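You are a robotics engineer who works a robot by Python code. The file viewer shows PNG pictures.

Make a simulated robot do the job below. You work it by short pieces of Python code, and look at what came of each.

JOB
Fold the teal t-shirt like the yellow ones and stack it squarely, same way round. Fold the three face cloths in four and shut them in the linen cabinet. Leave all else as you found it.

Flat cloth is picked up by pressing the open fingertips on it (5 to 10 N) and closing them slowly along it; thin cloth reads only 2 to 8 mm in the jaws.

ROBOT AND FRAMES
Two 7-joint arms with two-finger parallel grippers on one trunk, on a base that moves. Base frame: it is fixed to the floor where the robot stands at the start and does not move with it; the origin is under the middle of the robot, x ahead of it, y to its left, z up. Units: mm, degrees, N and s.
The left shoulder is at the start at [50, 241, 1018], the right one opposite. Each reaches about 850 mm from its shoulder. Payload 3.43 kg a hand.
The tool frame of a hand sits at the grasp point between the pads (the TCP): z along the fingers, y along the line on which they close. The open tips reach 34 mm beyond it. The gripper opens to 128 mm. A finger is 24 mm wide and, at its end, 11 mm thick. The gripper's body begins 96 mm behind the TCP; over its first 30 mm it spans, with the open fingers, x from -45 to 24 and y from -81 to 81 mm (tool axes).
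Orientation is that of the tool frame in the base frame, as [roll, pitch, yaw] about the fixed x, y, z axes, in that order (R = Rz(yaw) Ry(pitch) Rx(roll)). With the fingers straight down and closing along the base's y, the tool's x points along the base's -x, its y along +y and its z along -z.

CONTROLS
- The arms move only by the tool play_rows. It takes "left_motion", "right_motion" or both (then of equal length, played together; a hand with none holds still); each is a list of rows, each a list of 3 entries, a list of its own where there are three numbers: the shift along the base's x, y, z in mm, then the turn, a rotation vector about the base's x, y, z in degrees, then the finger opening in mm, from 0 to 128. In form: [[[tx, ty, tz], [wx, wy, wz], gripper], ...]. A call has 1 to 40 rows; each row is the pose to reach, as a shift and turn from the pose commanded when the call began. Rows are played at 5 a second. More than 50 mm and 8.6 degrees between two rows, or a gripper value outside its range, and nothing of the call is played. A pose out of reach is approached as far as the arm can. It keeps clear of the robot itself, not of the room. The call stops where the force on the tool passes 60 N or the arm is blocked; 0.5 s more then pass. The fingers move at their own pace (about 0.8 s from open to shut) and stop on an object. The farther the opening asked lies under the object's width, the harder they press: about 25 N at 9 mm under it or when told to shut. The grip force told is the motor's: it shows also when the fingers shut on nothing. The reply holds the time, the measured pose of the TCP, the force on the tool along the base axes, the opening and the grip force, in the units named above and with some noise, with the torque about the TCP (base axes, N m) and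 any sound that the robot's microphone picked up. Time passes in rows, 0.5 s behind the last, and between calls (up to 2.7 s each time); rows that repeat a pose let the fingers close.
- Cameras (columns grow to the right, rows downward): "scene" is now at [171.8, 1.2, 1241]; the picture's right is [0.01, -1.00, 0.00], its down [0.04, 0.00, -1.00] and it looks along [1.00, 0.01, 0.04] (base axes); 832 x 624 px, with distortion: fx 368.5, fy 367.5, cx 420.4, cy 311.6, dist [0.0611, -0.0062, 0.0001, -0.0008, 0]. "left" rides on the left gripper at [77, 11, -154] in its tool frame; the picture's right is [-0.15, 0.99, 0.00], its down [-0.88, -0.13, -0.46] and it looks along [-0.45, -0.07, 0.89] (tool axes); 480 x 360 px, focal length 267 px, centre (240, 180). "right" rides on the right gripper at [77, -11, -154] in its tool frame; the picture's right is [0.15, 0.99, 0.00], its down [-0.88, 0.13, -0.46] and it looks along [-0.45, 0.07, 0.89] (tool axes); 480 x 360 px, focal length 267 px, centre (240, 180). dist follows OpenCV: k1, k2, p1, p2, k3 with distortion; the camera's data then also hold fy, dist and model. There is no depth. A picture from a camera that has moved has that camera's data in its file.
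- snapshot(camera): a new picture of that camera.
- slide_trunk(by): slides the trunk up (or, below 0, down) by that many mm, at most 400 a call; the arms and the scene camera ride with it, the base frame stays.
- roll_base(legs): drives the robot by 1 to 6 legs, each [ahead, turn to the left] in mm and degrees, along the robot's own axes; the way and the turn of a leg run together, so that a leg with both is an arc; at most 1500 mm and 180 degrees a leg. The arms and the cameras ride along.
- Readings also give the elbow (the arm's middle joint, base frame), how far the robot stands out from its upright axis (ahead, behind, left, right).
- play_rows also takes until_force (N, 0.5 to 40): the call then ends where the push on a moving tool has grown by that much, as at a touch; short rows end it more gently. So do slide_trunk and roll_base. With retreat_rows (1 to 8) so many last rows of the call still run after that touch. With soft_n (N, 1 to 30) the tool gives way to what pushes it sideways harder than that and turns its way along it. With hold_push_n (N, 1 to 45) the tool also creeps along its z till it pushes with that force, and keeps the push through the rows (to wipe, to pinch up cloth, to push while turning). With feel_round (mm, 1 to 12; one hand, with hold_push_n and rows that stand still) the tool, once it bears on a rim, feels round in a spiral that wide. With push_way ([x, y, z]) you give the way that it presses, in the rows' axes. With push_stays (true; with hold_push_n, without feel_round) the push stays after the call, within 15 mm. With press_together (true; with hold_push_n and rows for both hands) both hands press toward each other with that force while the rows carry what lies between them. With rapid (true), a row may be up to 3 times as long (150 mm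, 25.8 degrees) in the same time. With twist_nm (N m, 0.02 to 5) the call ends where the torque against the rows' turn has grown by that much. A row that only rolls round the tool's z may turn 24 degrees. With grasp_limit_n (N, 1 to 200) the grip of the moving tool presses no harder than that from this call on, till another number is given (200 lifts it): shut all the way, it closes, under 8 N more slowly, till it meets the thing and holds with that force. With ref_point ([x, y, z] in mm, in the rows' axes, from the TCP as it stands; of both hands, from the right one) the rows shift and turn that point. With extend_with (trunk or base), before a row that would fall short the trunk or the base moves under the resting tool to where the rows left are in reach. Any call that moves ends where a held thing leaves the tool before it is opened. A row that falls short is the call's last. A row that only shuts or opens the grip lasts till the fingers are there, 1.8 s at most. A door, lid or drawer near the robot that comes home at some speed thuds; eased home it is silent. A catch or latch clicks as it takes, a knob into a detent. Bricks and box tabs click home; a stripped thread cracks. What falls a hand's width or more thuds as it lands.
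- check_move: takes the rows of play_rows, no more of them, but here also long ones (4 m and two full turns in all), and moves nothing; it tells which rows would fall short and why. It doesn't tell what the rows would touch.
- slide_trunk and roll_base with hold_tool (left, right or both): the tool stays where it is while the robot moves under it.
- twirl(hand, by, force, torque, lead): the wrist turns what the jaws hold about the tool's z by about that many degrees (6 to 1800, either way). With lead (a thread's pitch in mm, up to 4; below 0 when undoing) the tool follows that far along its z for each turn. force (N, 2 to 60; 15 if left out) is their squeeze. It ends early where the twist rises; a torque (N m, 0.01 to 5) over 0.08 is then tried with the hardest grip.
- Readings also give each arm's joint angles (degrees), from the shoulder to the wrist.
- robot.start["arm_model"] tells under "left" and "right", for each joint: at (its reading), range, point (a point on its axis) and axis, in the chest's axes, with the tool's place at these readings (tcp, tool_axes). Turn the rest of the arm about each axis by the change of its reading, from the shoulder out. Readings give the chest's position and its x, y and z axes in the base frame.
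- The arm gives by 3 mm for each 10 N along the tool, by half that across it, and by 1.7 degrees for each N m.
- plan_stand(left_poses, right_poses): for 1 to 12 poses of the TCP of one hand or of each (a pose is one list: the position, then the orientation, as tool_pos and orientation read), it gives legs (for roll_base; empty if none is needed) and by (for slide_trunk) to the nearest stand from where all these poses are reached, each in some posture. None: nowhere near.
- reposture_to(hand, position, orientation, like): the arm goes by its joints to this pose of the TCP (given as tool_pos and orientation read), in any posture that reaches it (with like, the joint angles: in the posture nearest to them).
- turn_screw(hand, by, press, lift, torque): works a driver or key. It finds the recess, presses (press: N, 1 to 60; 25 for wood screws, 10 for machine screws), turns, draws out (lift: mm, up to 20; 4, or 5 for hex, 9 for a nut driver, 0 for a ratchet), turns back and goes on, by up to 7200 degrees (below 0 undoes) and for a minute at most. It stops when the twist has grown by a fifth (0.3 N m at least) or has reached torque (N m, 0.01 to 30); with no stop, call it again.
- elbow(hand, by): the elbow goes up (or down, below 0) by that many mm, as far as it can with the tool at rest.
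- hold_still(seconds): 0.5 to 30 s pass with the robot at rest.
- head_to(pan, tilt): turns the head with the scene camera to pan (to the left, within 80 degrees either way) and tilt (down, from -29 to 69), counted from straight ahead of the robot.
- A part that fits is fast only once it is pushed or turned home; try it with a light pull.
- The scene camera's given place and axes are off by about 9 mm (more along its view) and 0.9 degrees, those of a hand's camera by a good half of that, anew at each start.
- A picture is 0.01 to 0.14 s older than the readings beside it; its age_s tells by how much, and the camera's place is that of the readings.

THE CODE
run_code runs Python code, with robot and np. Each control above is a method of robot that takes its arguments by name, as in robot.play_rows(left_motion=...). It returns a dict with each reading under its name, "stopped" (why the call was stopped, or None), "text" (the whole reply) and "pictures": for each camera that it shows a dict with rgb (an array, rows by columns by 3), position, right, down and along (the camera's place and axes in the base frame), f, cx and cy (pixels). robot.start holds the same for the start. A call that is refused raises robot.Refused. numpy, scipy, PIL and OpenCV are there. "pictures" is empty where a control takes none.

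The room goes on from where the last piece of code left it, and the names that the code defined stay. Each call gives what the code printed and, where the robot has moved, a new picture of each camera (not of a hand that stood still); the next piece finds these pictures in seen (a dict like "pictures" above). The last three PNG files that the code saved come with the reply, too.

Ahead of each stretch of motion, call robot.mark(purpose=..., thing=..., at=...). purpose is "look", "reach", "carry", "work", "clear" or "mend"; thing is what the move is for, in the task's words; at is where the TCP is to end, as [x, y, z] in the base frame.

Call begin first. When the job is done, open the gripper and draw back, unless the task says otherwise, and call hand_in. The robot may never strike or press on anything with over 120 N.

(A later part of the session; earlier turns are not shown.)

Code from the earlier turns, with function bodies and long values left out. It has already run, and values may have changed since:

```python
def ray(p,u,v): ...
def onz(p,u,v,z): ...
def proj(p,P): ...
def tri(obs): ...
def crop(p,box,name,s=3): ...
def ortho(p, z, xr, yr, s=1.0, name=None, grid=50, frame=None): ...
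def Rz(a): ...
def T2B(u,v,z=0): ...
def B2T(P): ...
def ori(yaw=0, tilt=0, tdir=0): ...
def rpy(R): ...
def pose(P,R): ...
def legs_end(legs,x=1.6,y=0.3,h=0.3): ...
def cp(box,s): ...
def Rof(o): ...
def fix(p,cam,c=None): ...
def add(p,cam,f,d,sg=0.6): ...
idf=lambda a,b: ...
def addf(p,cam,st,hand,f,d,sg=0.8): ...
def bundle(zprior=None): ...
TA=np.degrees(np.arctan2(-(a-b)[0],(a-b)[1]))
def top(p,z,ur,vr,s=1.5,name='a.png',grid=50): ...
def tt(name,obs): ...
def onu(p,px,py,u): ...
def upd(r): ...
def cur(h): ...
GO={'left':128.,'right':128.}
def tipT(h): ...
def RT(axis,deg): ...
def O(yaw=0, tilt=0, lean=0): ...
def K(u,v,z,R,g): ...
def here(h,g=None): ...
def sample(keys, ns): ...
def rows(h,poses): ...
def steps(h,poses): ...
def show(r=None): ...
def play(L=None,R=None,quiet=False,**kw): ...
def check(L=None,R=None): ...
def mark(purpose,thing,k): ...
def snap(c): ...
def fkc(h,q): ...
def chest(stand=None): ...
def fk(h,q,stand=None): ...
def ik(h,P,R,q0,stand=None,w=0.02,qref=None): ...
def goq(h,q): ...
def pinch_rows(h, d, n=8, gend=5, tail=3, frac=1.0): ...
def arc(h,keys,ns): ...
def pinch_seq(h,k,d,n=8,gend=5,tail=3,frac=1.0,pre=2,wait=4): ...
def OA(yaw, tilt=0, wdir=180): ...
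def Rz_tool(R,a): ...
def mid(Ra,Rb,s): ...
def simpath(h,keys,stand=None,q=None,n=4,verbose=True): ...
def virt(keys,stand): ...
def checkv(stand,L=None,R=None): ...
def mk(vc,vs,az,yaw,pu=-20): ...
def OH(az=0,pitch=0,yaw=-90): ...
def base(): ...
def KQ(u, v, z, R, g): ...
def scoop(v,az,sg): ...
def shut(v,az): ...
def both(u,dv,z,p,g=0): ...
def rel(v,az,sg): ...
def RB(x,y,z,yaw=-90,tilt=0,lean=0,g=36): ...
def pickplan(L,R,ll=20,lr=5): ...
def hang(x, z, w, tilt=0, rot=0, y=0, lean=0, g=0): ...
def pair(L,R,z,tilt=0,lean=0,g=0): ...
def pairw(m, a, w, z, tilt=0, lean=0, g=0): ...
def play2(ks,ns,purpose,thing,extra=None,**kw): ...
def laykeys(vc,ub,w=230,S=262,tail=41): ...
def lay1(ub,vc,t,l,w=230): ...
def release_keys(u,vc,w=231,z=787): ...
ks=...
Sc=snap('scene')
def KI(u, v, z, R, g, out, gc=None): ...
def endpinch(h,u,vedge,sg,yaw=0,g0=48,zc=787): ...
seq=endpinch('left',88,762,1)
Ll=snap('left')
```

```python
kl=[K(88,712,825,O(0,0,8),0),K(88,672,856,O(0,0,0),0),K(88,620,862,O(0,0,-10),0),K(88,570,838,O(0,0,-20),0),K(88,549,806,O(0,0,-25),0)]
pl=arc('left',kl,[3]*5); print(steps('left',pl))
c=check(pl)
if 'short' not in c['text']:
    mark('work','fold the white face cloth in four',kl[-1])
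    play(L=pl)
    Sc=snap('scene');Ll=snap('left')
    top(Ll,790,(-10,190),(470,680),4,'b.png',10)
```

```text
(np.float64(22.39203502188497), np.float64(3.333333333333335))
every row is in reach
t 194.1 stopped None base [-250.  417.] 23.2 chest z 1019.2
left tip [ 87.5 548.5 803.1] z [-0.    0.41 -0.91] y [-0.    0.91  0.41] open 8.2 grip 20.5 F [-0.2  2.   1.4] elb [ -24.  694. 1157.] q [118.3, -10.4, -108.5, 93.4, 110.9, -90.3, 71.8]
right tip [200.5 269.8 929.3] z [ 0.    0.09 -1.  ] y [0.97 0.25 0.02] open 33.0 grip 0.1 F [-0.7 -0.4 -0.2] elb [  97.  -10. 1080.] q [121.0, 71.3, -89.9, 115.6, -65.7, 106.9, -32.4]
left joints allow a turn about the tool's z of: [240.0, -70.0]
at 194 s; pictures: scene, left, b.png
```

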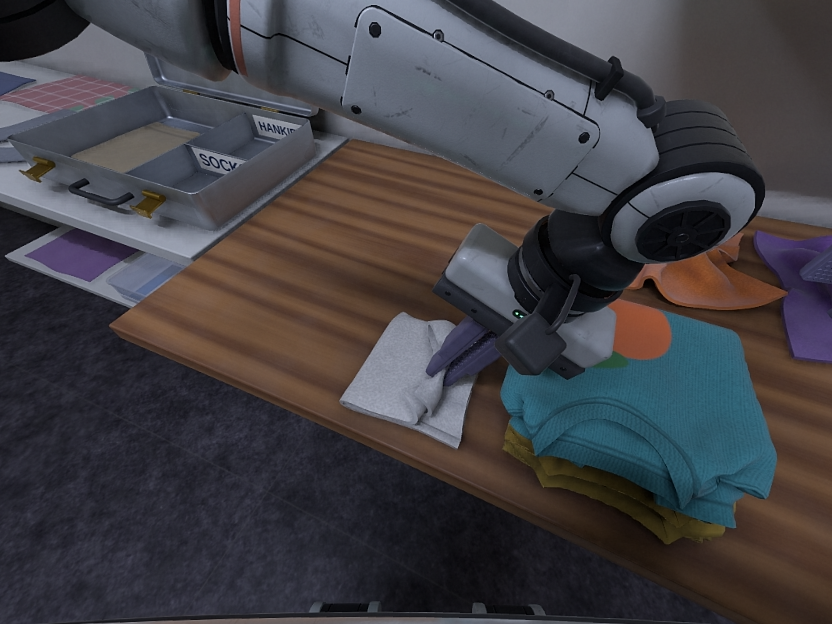

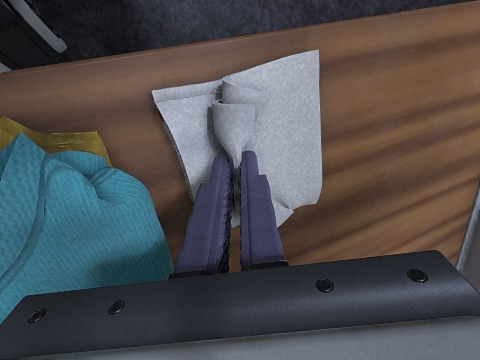

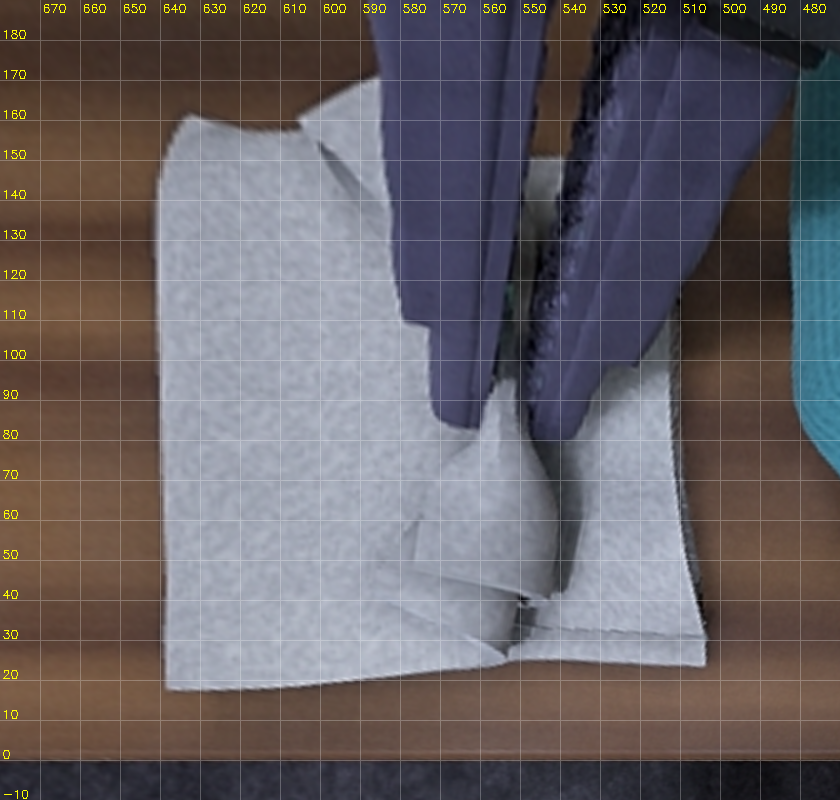

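```python
kl=[K(88,545,804,O(0,0,-18),20),K(88,530,810,O(0,0,-5),22),K(88,516,818,O(0,0,5),20),K(88,520,860,O(0,0,8),24),K(110,570,890,O(0,0,8),40)]
pl=arc('left',kl,[2,3,3,2,3]); print(steps('left',pl))
mark('clear','white face cloth',kl[-1])
play(L=pl)
Sc=snap('scene');Ll=snap('left')
top(Ll,792,(-10,190),(470,680),4,'b.png',10)
crop(Sc,(325,295,505,460),'a.png',5)
```

```text
(np.float64(26.66858904106222), np.float64(4.333333333333335))
t 197.2 stopped None base [-251.  417.] 23.2 chest z 1018.7
left tip [109.9 570.1 890.3] z [-0.   -0.14 -0.99] y [-0.    0.99 -0.14] open 40.2 grip 0.2 F [-1.3  1.2 -1.5] elb [ -82.  838. 1147.] q [115.6, 18.6, -95.2, 96.4, 119.2, -84.3, 53.5]
right tip [200.4 269.7 929.3] z [ 0.    0.09 -1.  ] y [0.97 0.25 0.02] open 33.0 grip 0.1 F [-0.6 -0.6 -0.3] elb [  95.  -11. 1083.] q [123.4, 71.3, -92.7, 115.5, -65.3, 106.2, -32.8]
left joints allow a turn about the tool's z of: [230.0, -150.0]
at 197 s; pictures: scene, left, b.png, a.png
```

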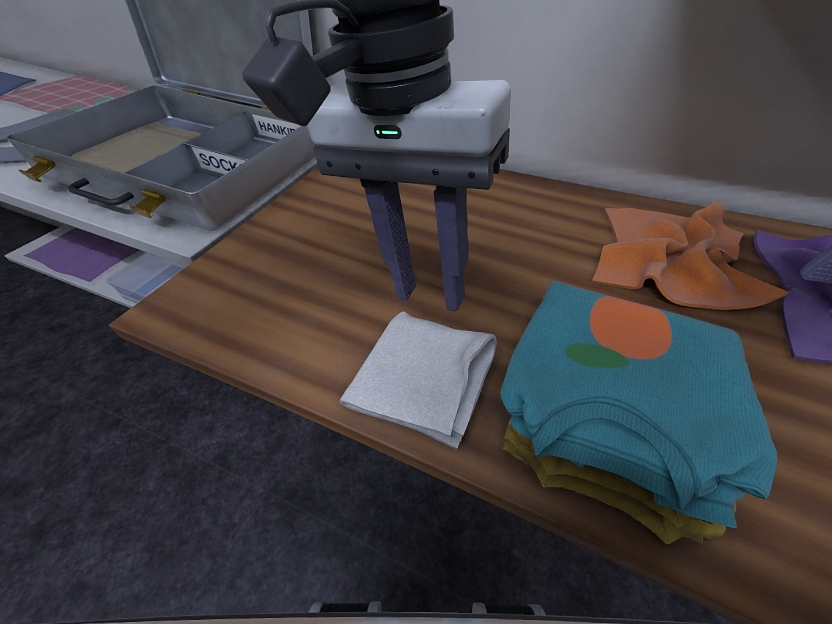

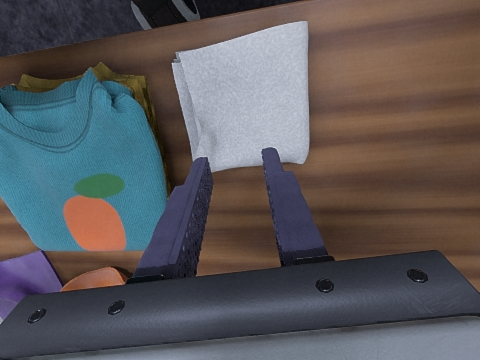

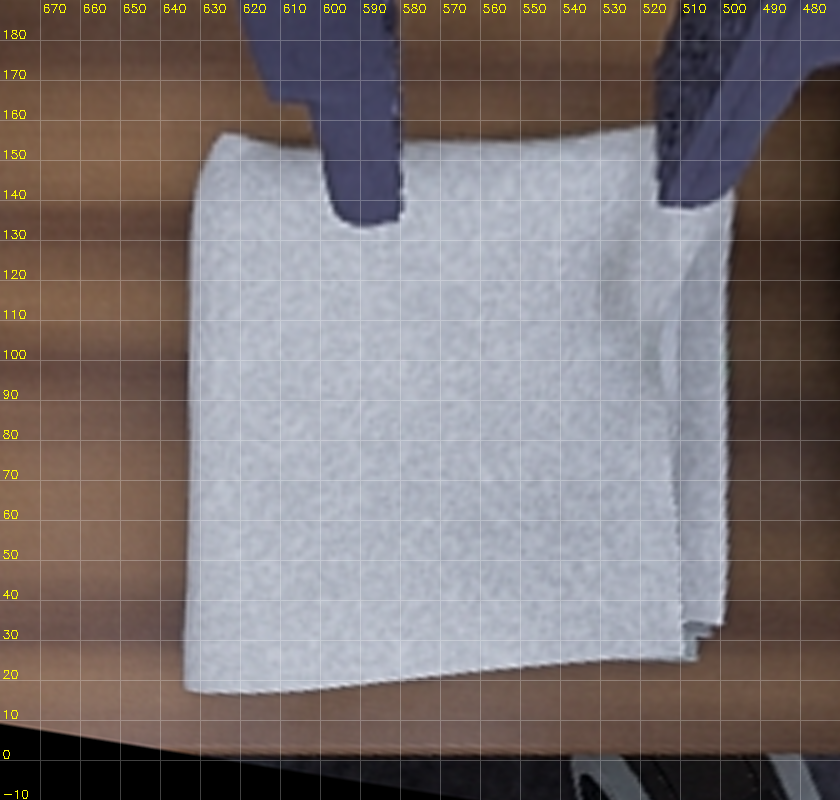

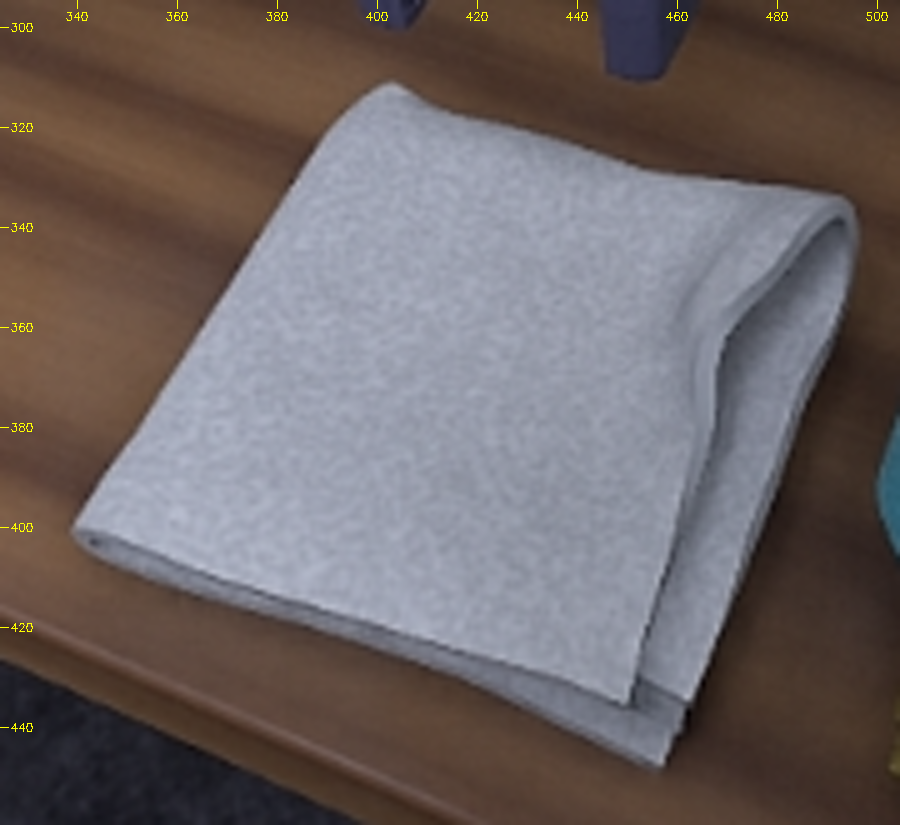

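```python
def pushkeys(ufar,vcn,dist,R=None,g=70):
    R=O(0,0,0) if R is None else R
    return [K(ufar+28,vcn,840,R,g),K(ufar+22,vcn,783,R,g),K(ufar+11-dist,vcn,783,R,g),K(ufar+25-dist,vcn,790,R,g),K(ufar+45-dist,vcn,860,R,50)]
kl=pushkeys(155,568,54)
pl=arc('left',kl,[4,4,8,2,3]); print(steps('left',pl))
c=check(pl)
if 'short' not in c['text']:
    mark('carry','white face cloth, to the table edge',kl[2])
    play(L=pl)
    Sc=snap('scene');Ll=snap('left')
    top(Sc,788,(-70,130),(470,680),4,'b.png',10)
```

```text
(np.float64(33.169245582809076), np.float64(1.9507938908005258))
every row is in reach
t 201.7 stopped None base [-251.  417.] 23.2 chest z 1018.6
left tip [146.6 567.4 860. ] z [-0.  0. -1.] y [-0.  1.  0.] open 50.2 grip 0.0 F [1.2 1.4 0.5] elb [ -51.  792. 1145.] q [114.8, 8.5, -100.2, 87.1, 114.9, -85.7, 52.2]
right tip [200.5 269.7 929.1] z [ 0.    0.09 -1.  ] y [0.97 0.25 0.02] open 33.0 grip 0.2 F [-0.6 -0.9 -0.5] elb [  95.  -11. 1083.] q [123.4, 71.3, -92.7, 115.5, -65.2, 106.2, -32.7]
left joints allow a turn about the tool's z of: [230.0, -150.0]
at 202 s; pictures: scene, left, b.png
```

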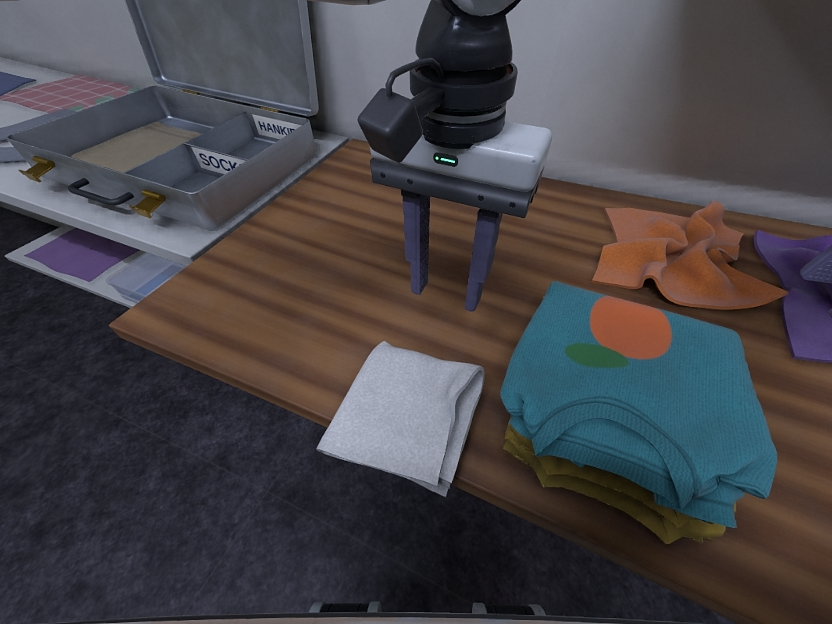

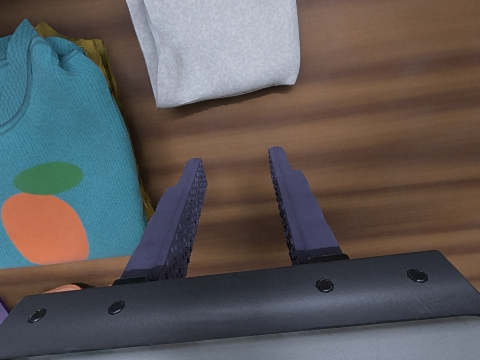

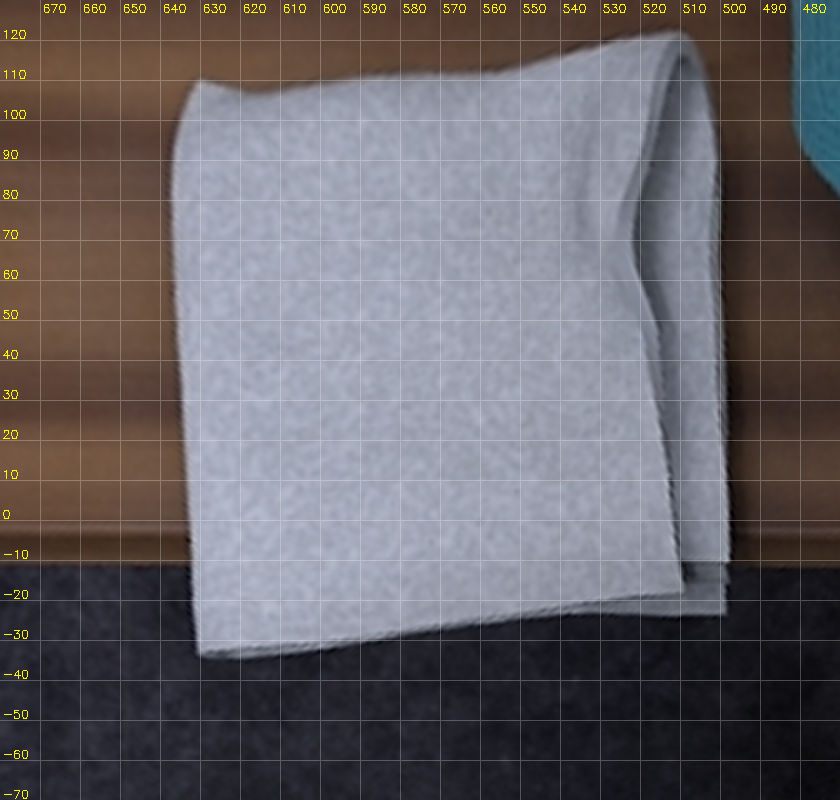

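```python
Rr=snap('right')
crop(Sc,(580,190,832,370),'a.png',5)
crop(Rr,(240,40,480,280),'b.png',4)
top(Rr,783,(290,560),(150,440),3,'c.png',20)
```

```text
at 202 s; pictures: a.png, b.png, c.png
```

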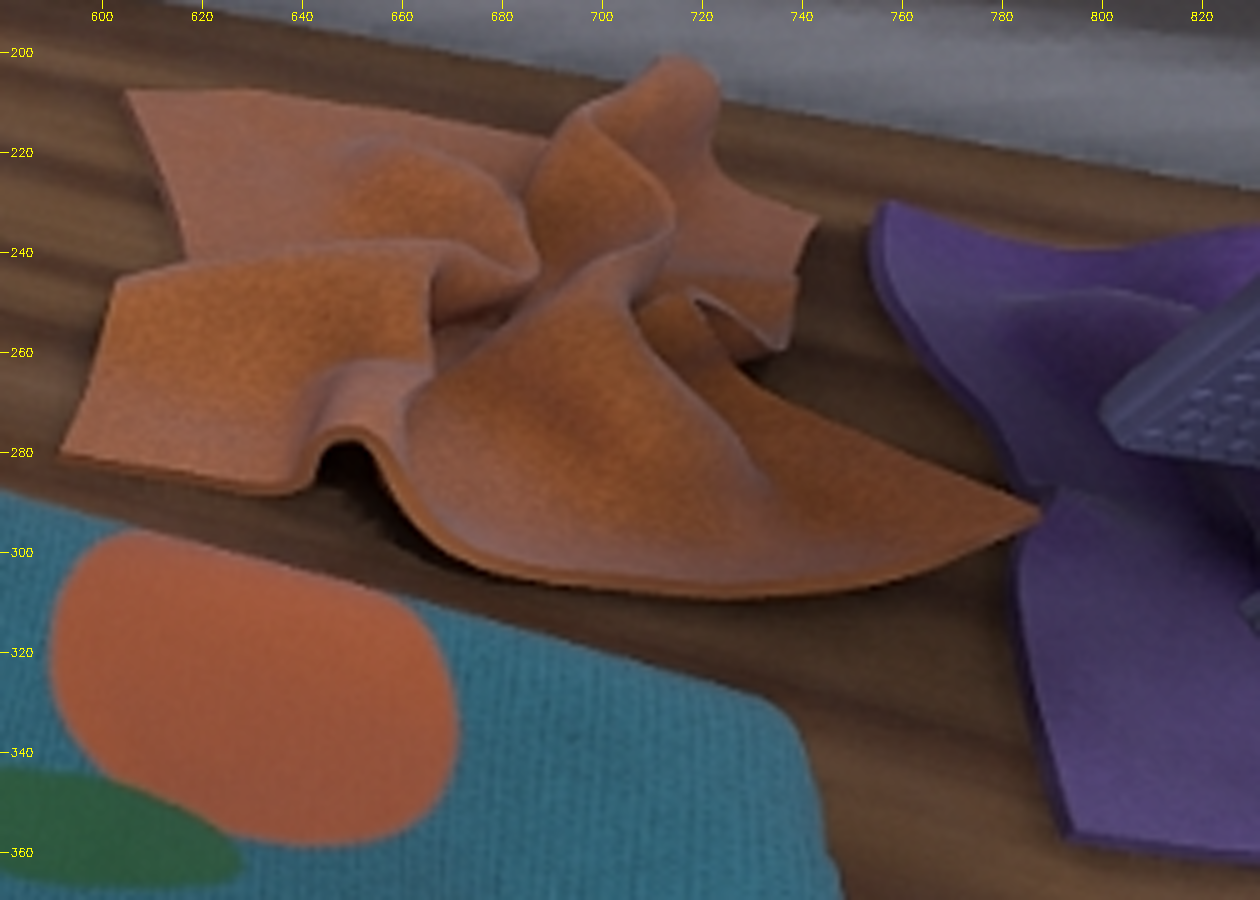

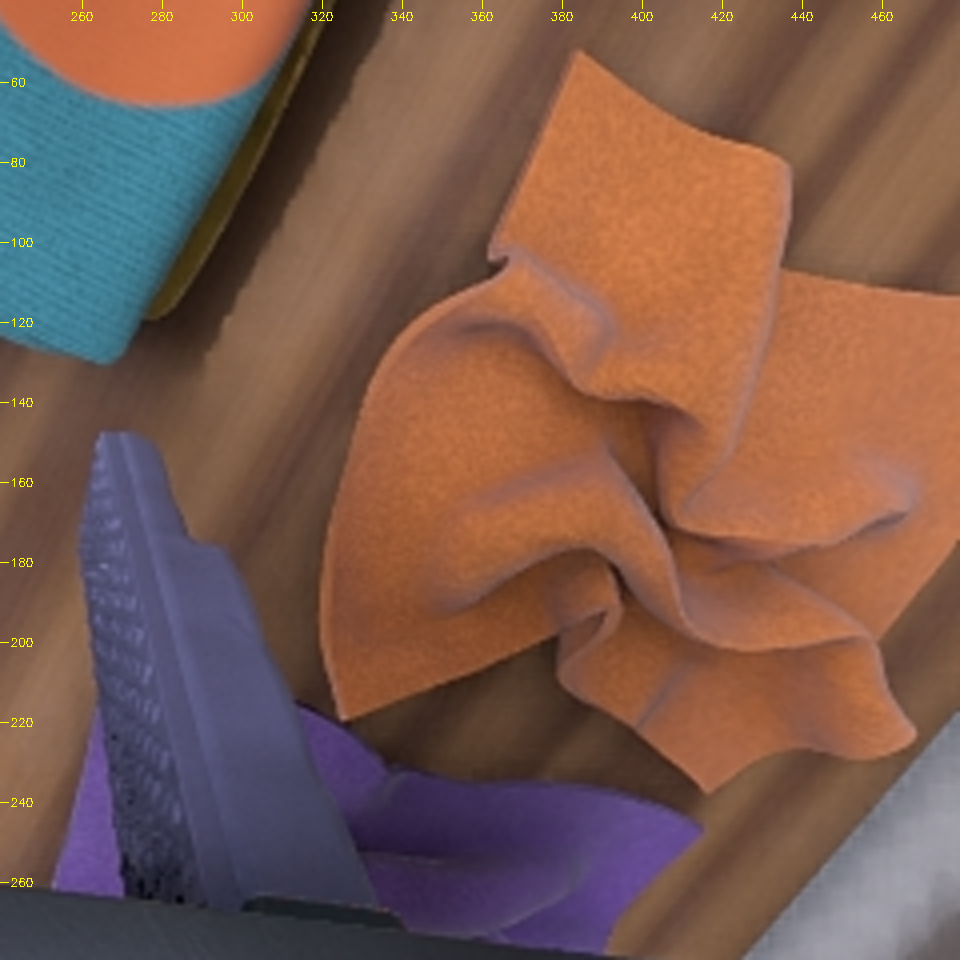

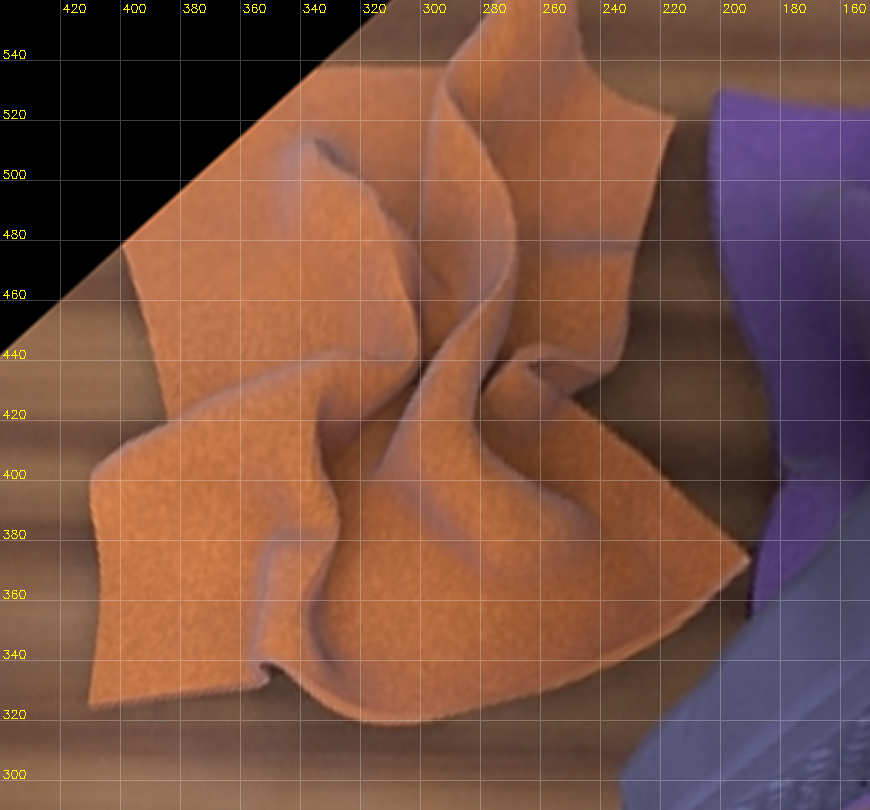

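```python
kl=K(165,560,905,O(-55,0,8),32)
mark('reach','orange face cloth, two corners',K(351,394,800,O(-90,0,25),32))
play(L=arc('left',[kl],[7]),quiet=True)
r=upd(robot.roll_base(legs=[[0,-22.5]])); show(r)
RLo=O(-90,0,25); RRo=OA(-53,22,127)
gl=K(351,394,805,RLo,32); gr=K(378,222,822,RRo,32)
ks=[(K(285,396,880,O(-88,0,22),32),K(290,190,865,OA(-65,15,135),32)),(gl,gr)]
ex=[(K(351,394,787,RLo,32),K(378,222,787,RRo,32)),pairw((320,300),0,200,870,25,8),pairw((285,300),0,230,1025,42,5)]
pl,pr=arc('left',[k[0] for k in ks],[5,4]),arc('right',[k[1] for k in ks],[5,4]); print(steps('left',pl),steps('right',pr))
check(pl+[k[0] for k in ex],pr+[k[1] for k in ex])
for h,p in (('left',pl),('right',pr)):
    print(h,[ (B2T(k[0]-k[1]@[0,0,236]).round(0)[[0,2]]).tolist() for k in p])
```

```text
t 205.7 stopped None base [-251.  417.] 0.9 chest z 1018.4
left tip [188.5 391.2 904.9] z [-0.05 -0.13 -0.99] y [ 0.97  0.21 -0.08] open 31.2 grip 0.0 F [ 0.7  0.8 -0.4] elb [  85.  699. 1123.] q [109.6, 10.7, -88.3, 80.3, 113.6, -92.1, -6.6]
right tip [111.2 109.  929.2] z [ 0.04  0.08 -1.  ] y [ 0.99 -0.13  0.02] open 33.0 grip 0.0 F [-0.3 -0.4 -0.6] elb [ -93. -111. 1083.] q [123.4, 71.2, -92.6, 115.4, -65.2, 106.3, -32.8]
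(np.float64(28.939220732097898), np.float64(3.6707687772910766)) (np.float64(48.90427392806037), np.float64(7.483699501203468))
every row is in reach
left [[219.0, 1169.0], [236.0, 1163.0], [252.0, 1154.0], [269.0, 1143.0], [285.0, 1130.0], [302.0, 1117.0], [319.0, 1099.0], [335.0, 1075.0], [351.0, 1050.0]]
right [[139.0, 1185.0], [172.0, 1171.0], [200.0, 1157.0], [223.0, 1142.0], [241.0, 1126.0], [264.0, 1112.0], [285.0, 1099.0], [303.0, 1085.0], [317.0, 1072.0]]
at 206 s; pictures: scene, right, left
```

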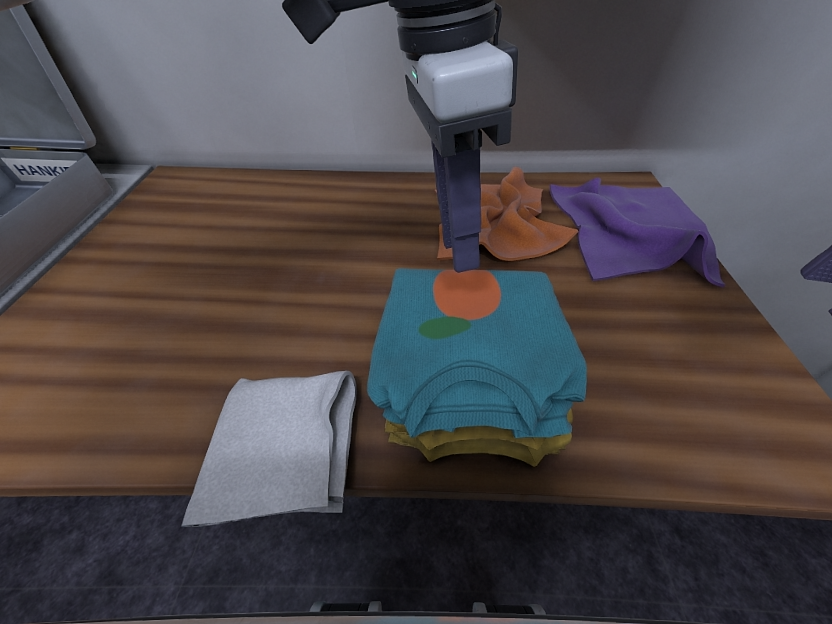

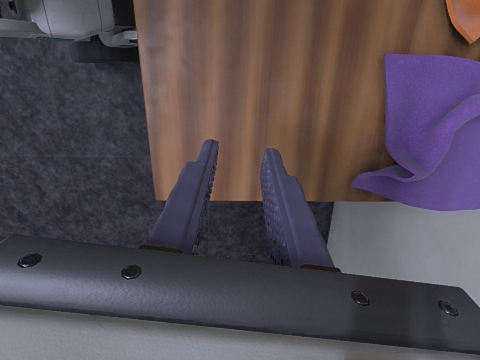

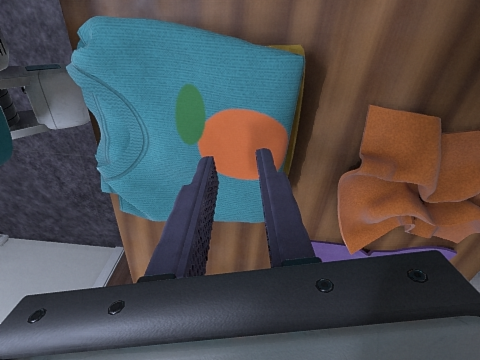

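```python
S9,R9=snap('scene'),snap('right')
ks=[(K(262,440,880,O(-86,0,22),32),K(235,170,885,OA(-70,12,135),32)),(K(305,412,825,O(-90,0,26),32),K(325,200,840,OA(-58,20,130),32)),(gl,gr)]
pl=arc('left',[k[0] for k in ks],[4,3,3]); print([B2T(k[0]-k[1]@[0,0,236]).round(0).tolist() for k in pl])
r=play2(ks,[4,3,3],'reach','orange face cloth, two corners')
Rr=snap('right');Ll=snap('left')
top(Ll,783,(300,420),(340,460),5,'a.png',10)
top(Rr,800,(320,440),(170,290),5,'b.png',10)
```

```text
[[218.0, 464.0, 1168.0], [234.0, 495.0, 1158.0], [249.0, 520.0, 1145.0], [262.0, 541.0, 1130.0], [276.0, 543.0, 1112.0], [290.0, 536.0, 1087.0], [305.0, 530.0, 1068.0], [320.0, 522.0, 1059.0], [335.0, 514.0, 1052.0], [351.0, 508.0, 1050.0]]
t 208.2 stopped None base [-251.  417.] 0.9 chest z 1018.2
left tip [350.7 393.6 804.6] z [-0.01 -0.42 -0.91] y [ 1.   -0.01 -0.  ] open 31.2 grip 0.0 F [-2.3  0.9  1.4] elb [ 106.  677. 1026.] q [91.1, 6.6, -84.6, 45.8, 107.0, -79.5, -53.0]
right tip [377.8 221.9 821.4] z [ 0.23 -0.3  -0.93] y [ 0.8  0.6 -0. ] open 33.0 grip 0.1 F [-1.1  0.4  1.1] elb [  97.   99. 1082.] q [103.2, 18.6, -103.3, 66.3, -96.8, 90.9, -80.1]
left joints allow a turn about the tool's z of: [120.0, -230.0]
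right joints allow a turn about the tool's z of: [250.0, -90.0]
at 208 s; pictures: scene, right, left, a.png, b.png
```

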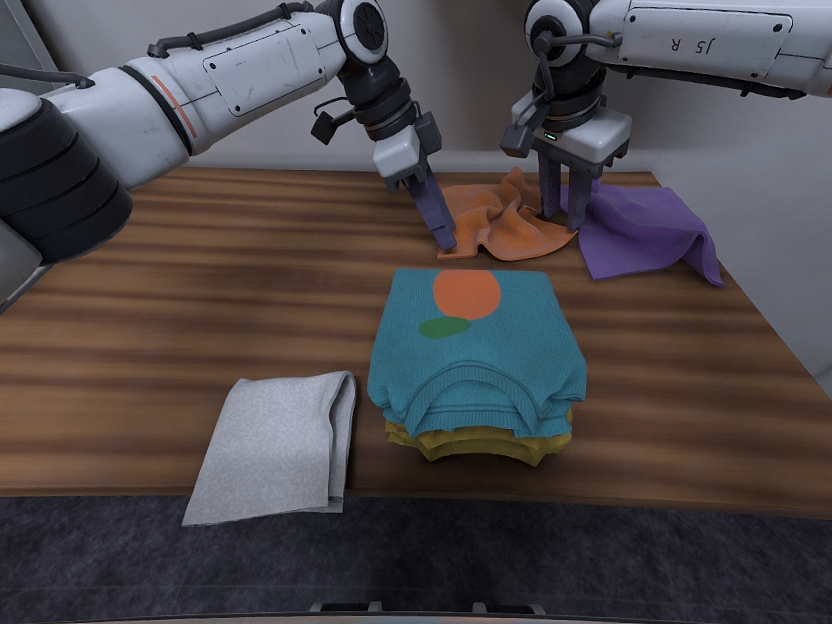

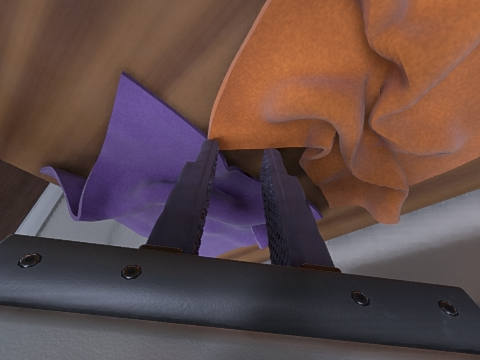

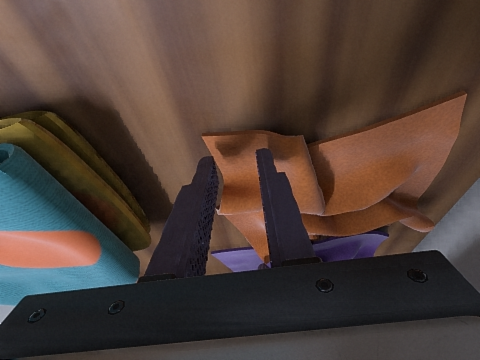

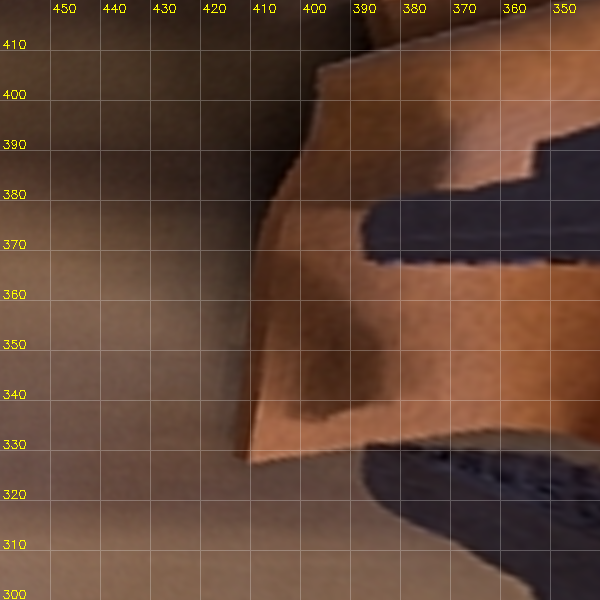

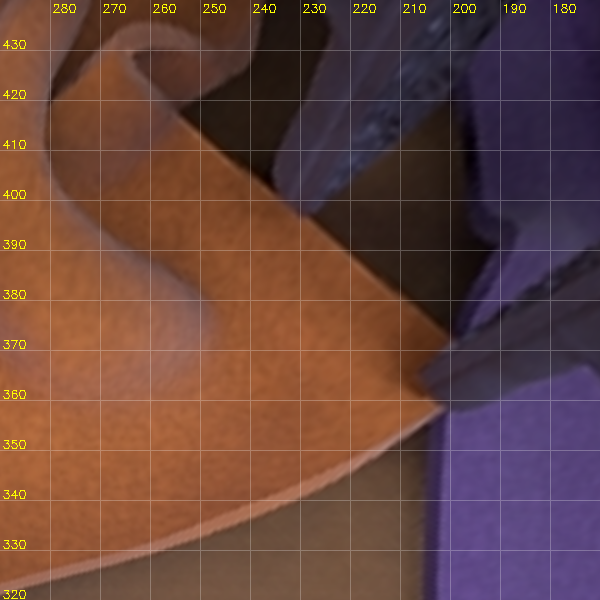

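```python
kl=K(353,394,789.5,RLo,32);kr=K(378,221,789,RRo,32)
mark('reach','orange face cloth, two corners',kl)
r=play(L=pinch_seq('left',kl,[1,0,0],n=6,gend=7,wait=3,tail=2,pre=4),R=pinch_seq('right',kr,[.8,.6,0],n=6,gend=7,wait=3,tail=2,pre=4),hold_push_n=7,push_way=[0,0,-1])
```

```text
t 216.1 stopped None base [-251.  417.] 0.9 chest z 1018.2
left tip [364.6 393.7 787.6] z [ 0.01 -0.42 -0.91] y [1.   0.   0.01] open 5.5 grip 3.1 F [-1.9 -1.   6.9] elb [ 106.  662. 1016.] q [89.3, 3.7, -84.1, 39.4, 105.7, -78.7, -56.7]
right tip [387.6 228.5 787.3] z [ 0.23 -0.29 -0.93] y [0.8 0.6 0. ] open 0.0 grip 14.3 F [-0.1 -0.4  6.9] elb [ 103.  109. 1063.] q [99.4, 16.7, -104.1, 63.0, -98.4, 87.4, -80.1]
left joints allow a turn about the tool's z of: [110.0, -230.0]
right joints allow a turn about the tool's z of: [250.0, -90.0]
at 216 s; pictures: scene, right, left
```

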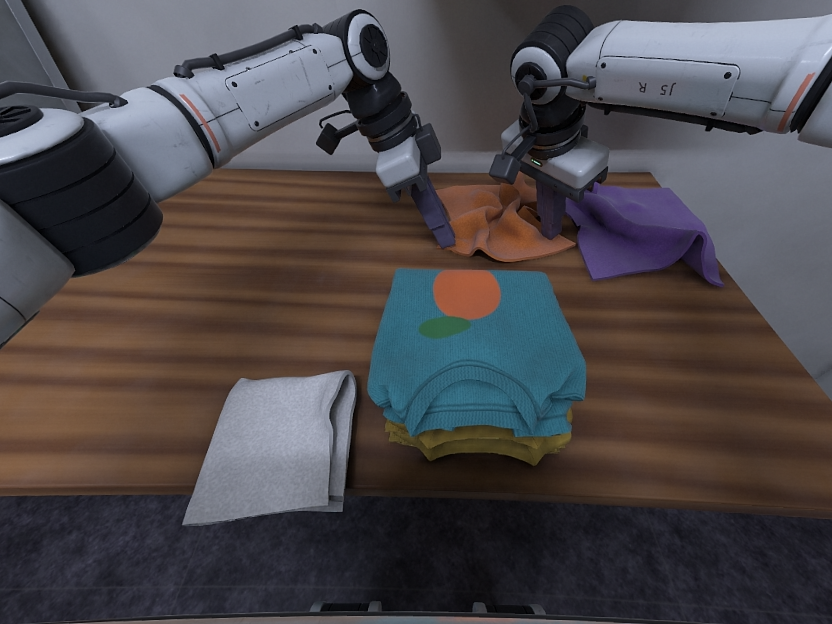

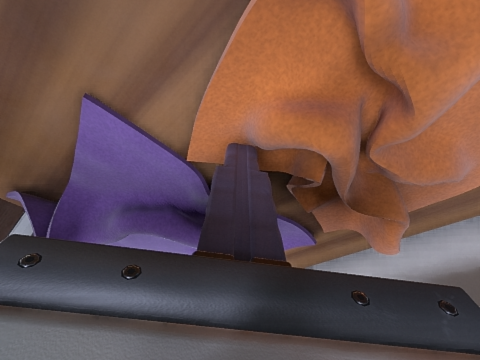

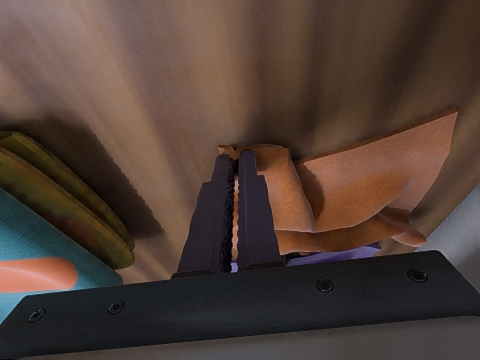

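```python
Rr=snap('right');Sc=snap('scene')
top(Rr,785,(320,440),(170,290),6,'b.png',10)
crop(Sc,(500,190,620,280),'a.png',8)
tt('corner',[(Sc,575,245),(Rr,186,160)])
```

```text
corner [362.1 193.5 782.1] [1.8, 1.8]
at 216 s; pictures: b.png, a.png
```

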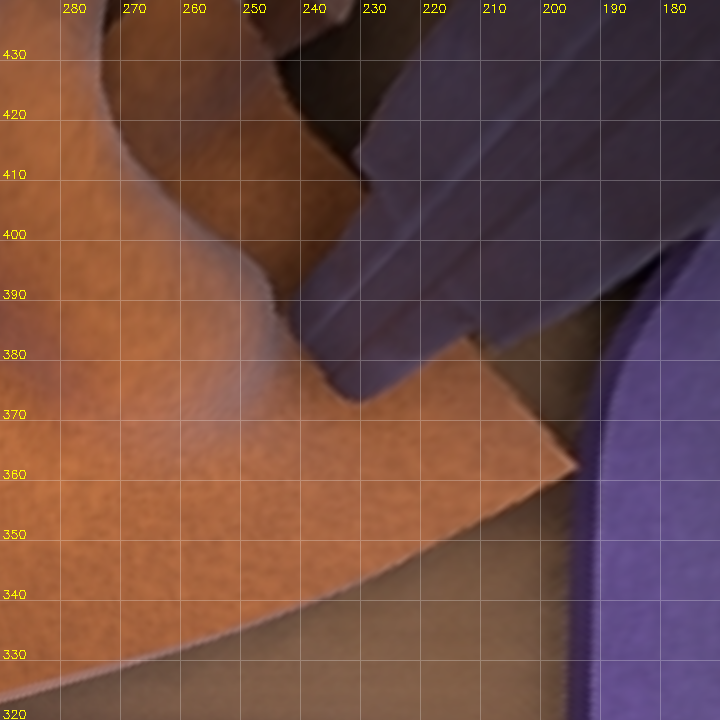

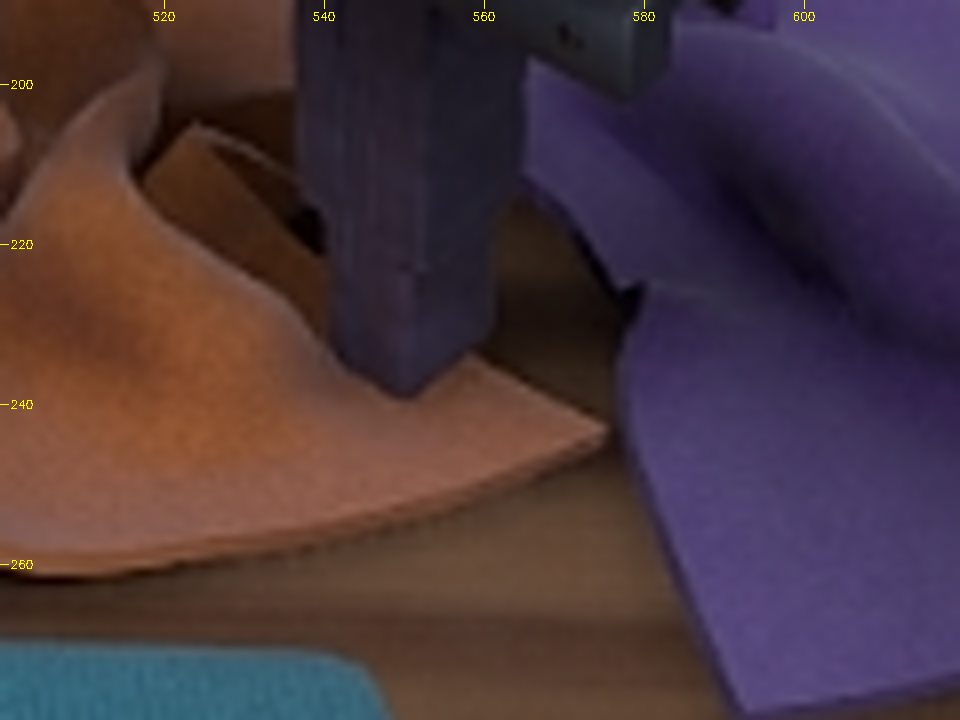

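```python
S=snap('scene'); Rr=snap('right'); Ll=snap('left')
from PIL import Image
Image.fromarray(S['rgb']).save('/tmp/s.png'); Image.fromarray(Rr['rgb']).resize((960,720),Image.LANCZOS).save('/tmp/r.png'); Image.fromarray(Ll['rgb']).resize((960,720),Image.LANCZOS).save('/tmp/l.png')
print(base())
```

```text
(np.float64(-251.1009037104874), np.float64(416.9332136030264), np.float64(0.8854181144908022))
at 216 s; pictures: s.png, r.png, l.png
```

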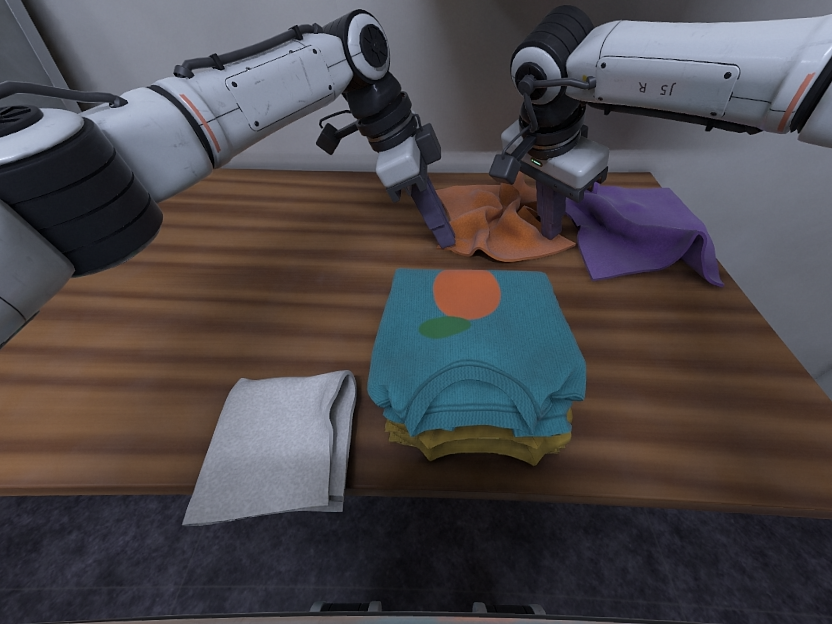

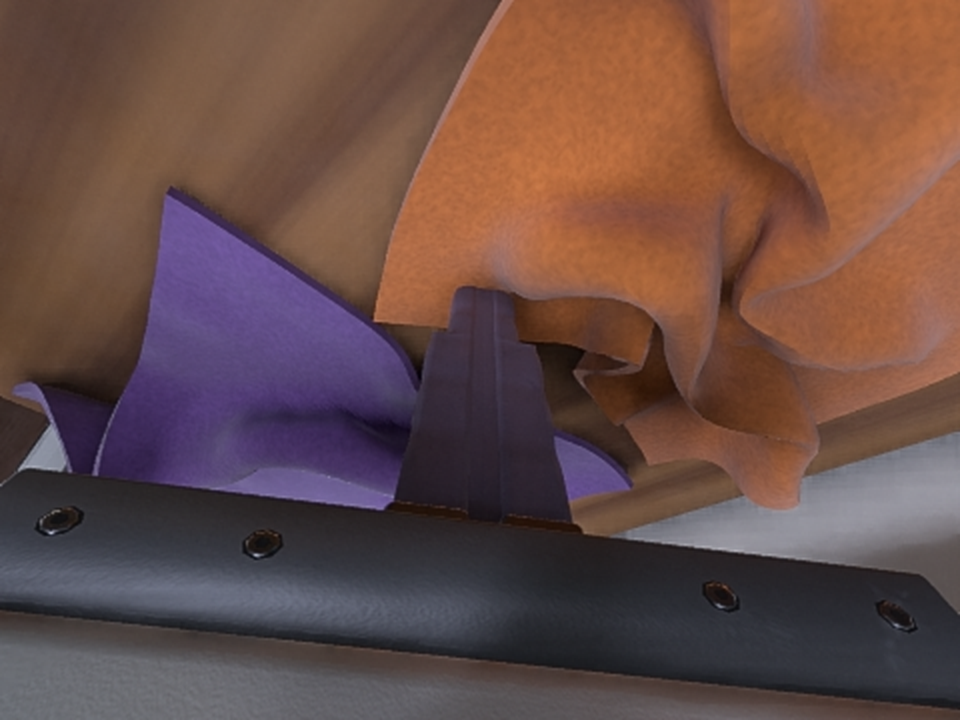

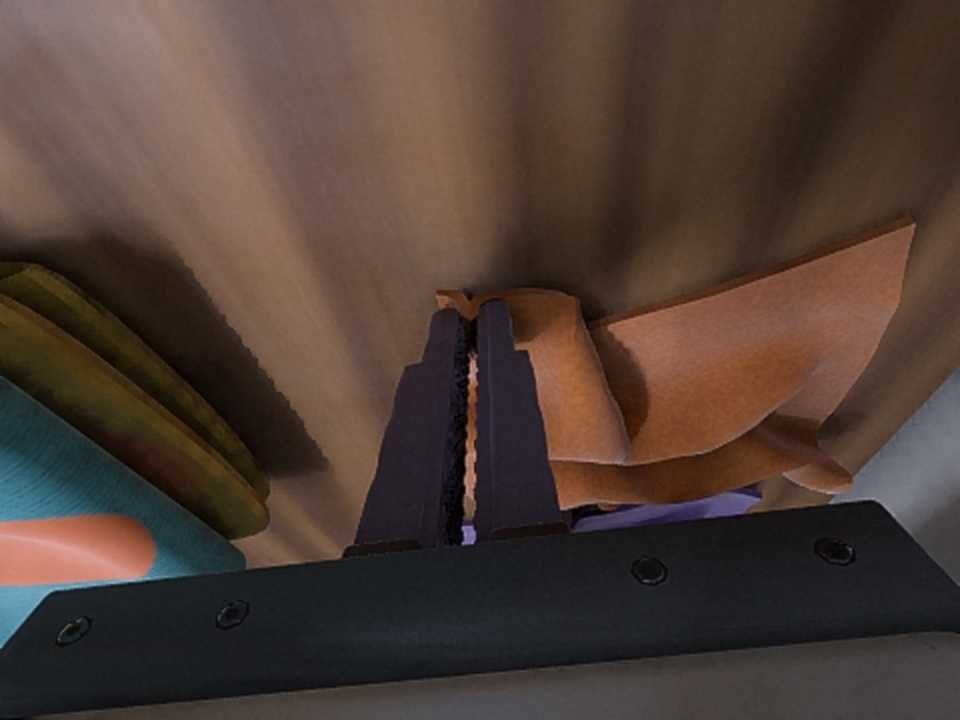

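```python
print(tipT('right'),tipT('left'),GO)
```

```text
[387.606 228.526 787.254] [364.603 393.652 787.611] {'left': 0, 'right': 0}
at 216 s; pictures: none, as the robot has not moved
```

```python
top(Rr,782.5,(300,460),(150,330),s=5,name='/tmp/a.png',grid=20)
top(S,782.5,(280,480),(150,430),s=3.5,name='/tmp/b.png',grid=20)
crop(S,(420,160,620,290),'/tmp/c.png',5)
show()
```

```text
t 216.1 stopped None base [-251.  417.] 0.9 chest z 1018.2
left tip [364.6 393.7 787.6] z [ 0.01 -0.42 -0.91] y [1.   0.   0.01] open 5.5 grip 3.1 F [-1.9 -1.   6.9] elb [ 106.  662. 1016.] q [89.3, 3.7, -84.1, 39.4, 105.7, -78.7, -56.7]
right tip [387.6 228.5 787.3] z [ 0.23 -0.29 -0.93] y [0.8 0.6 0. ] open 0.0 grip 14.3 F [-0.1 -0.4  6.9] elb [ 103.  109. 1063.] q [99.4, 16.7, -104.1, 63.0, -98.4, 87.4, -80.1]
left joints allow a turn about the tool's z of: [110.0, -230.0]
right joints allow a turn about the tool's z of: [250.0, -90.0]
at 216 s; pictures: a.png, b.png, c.png
```

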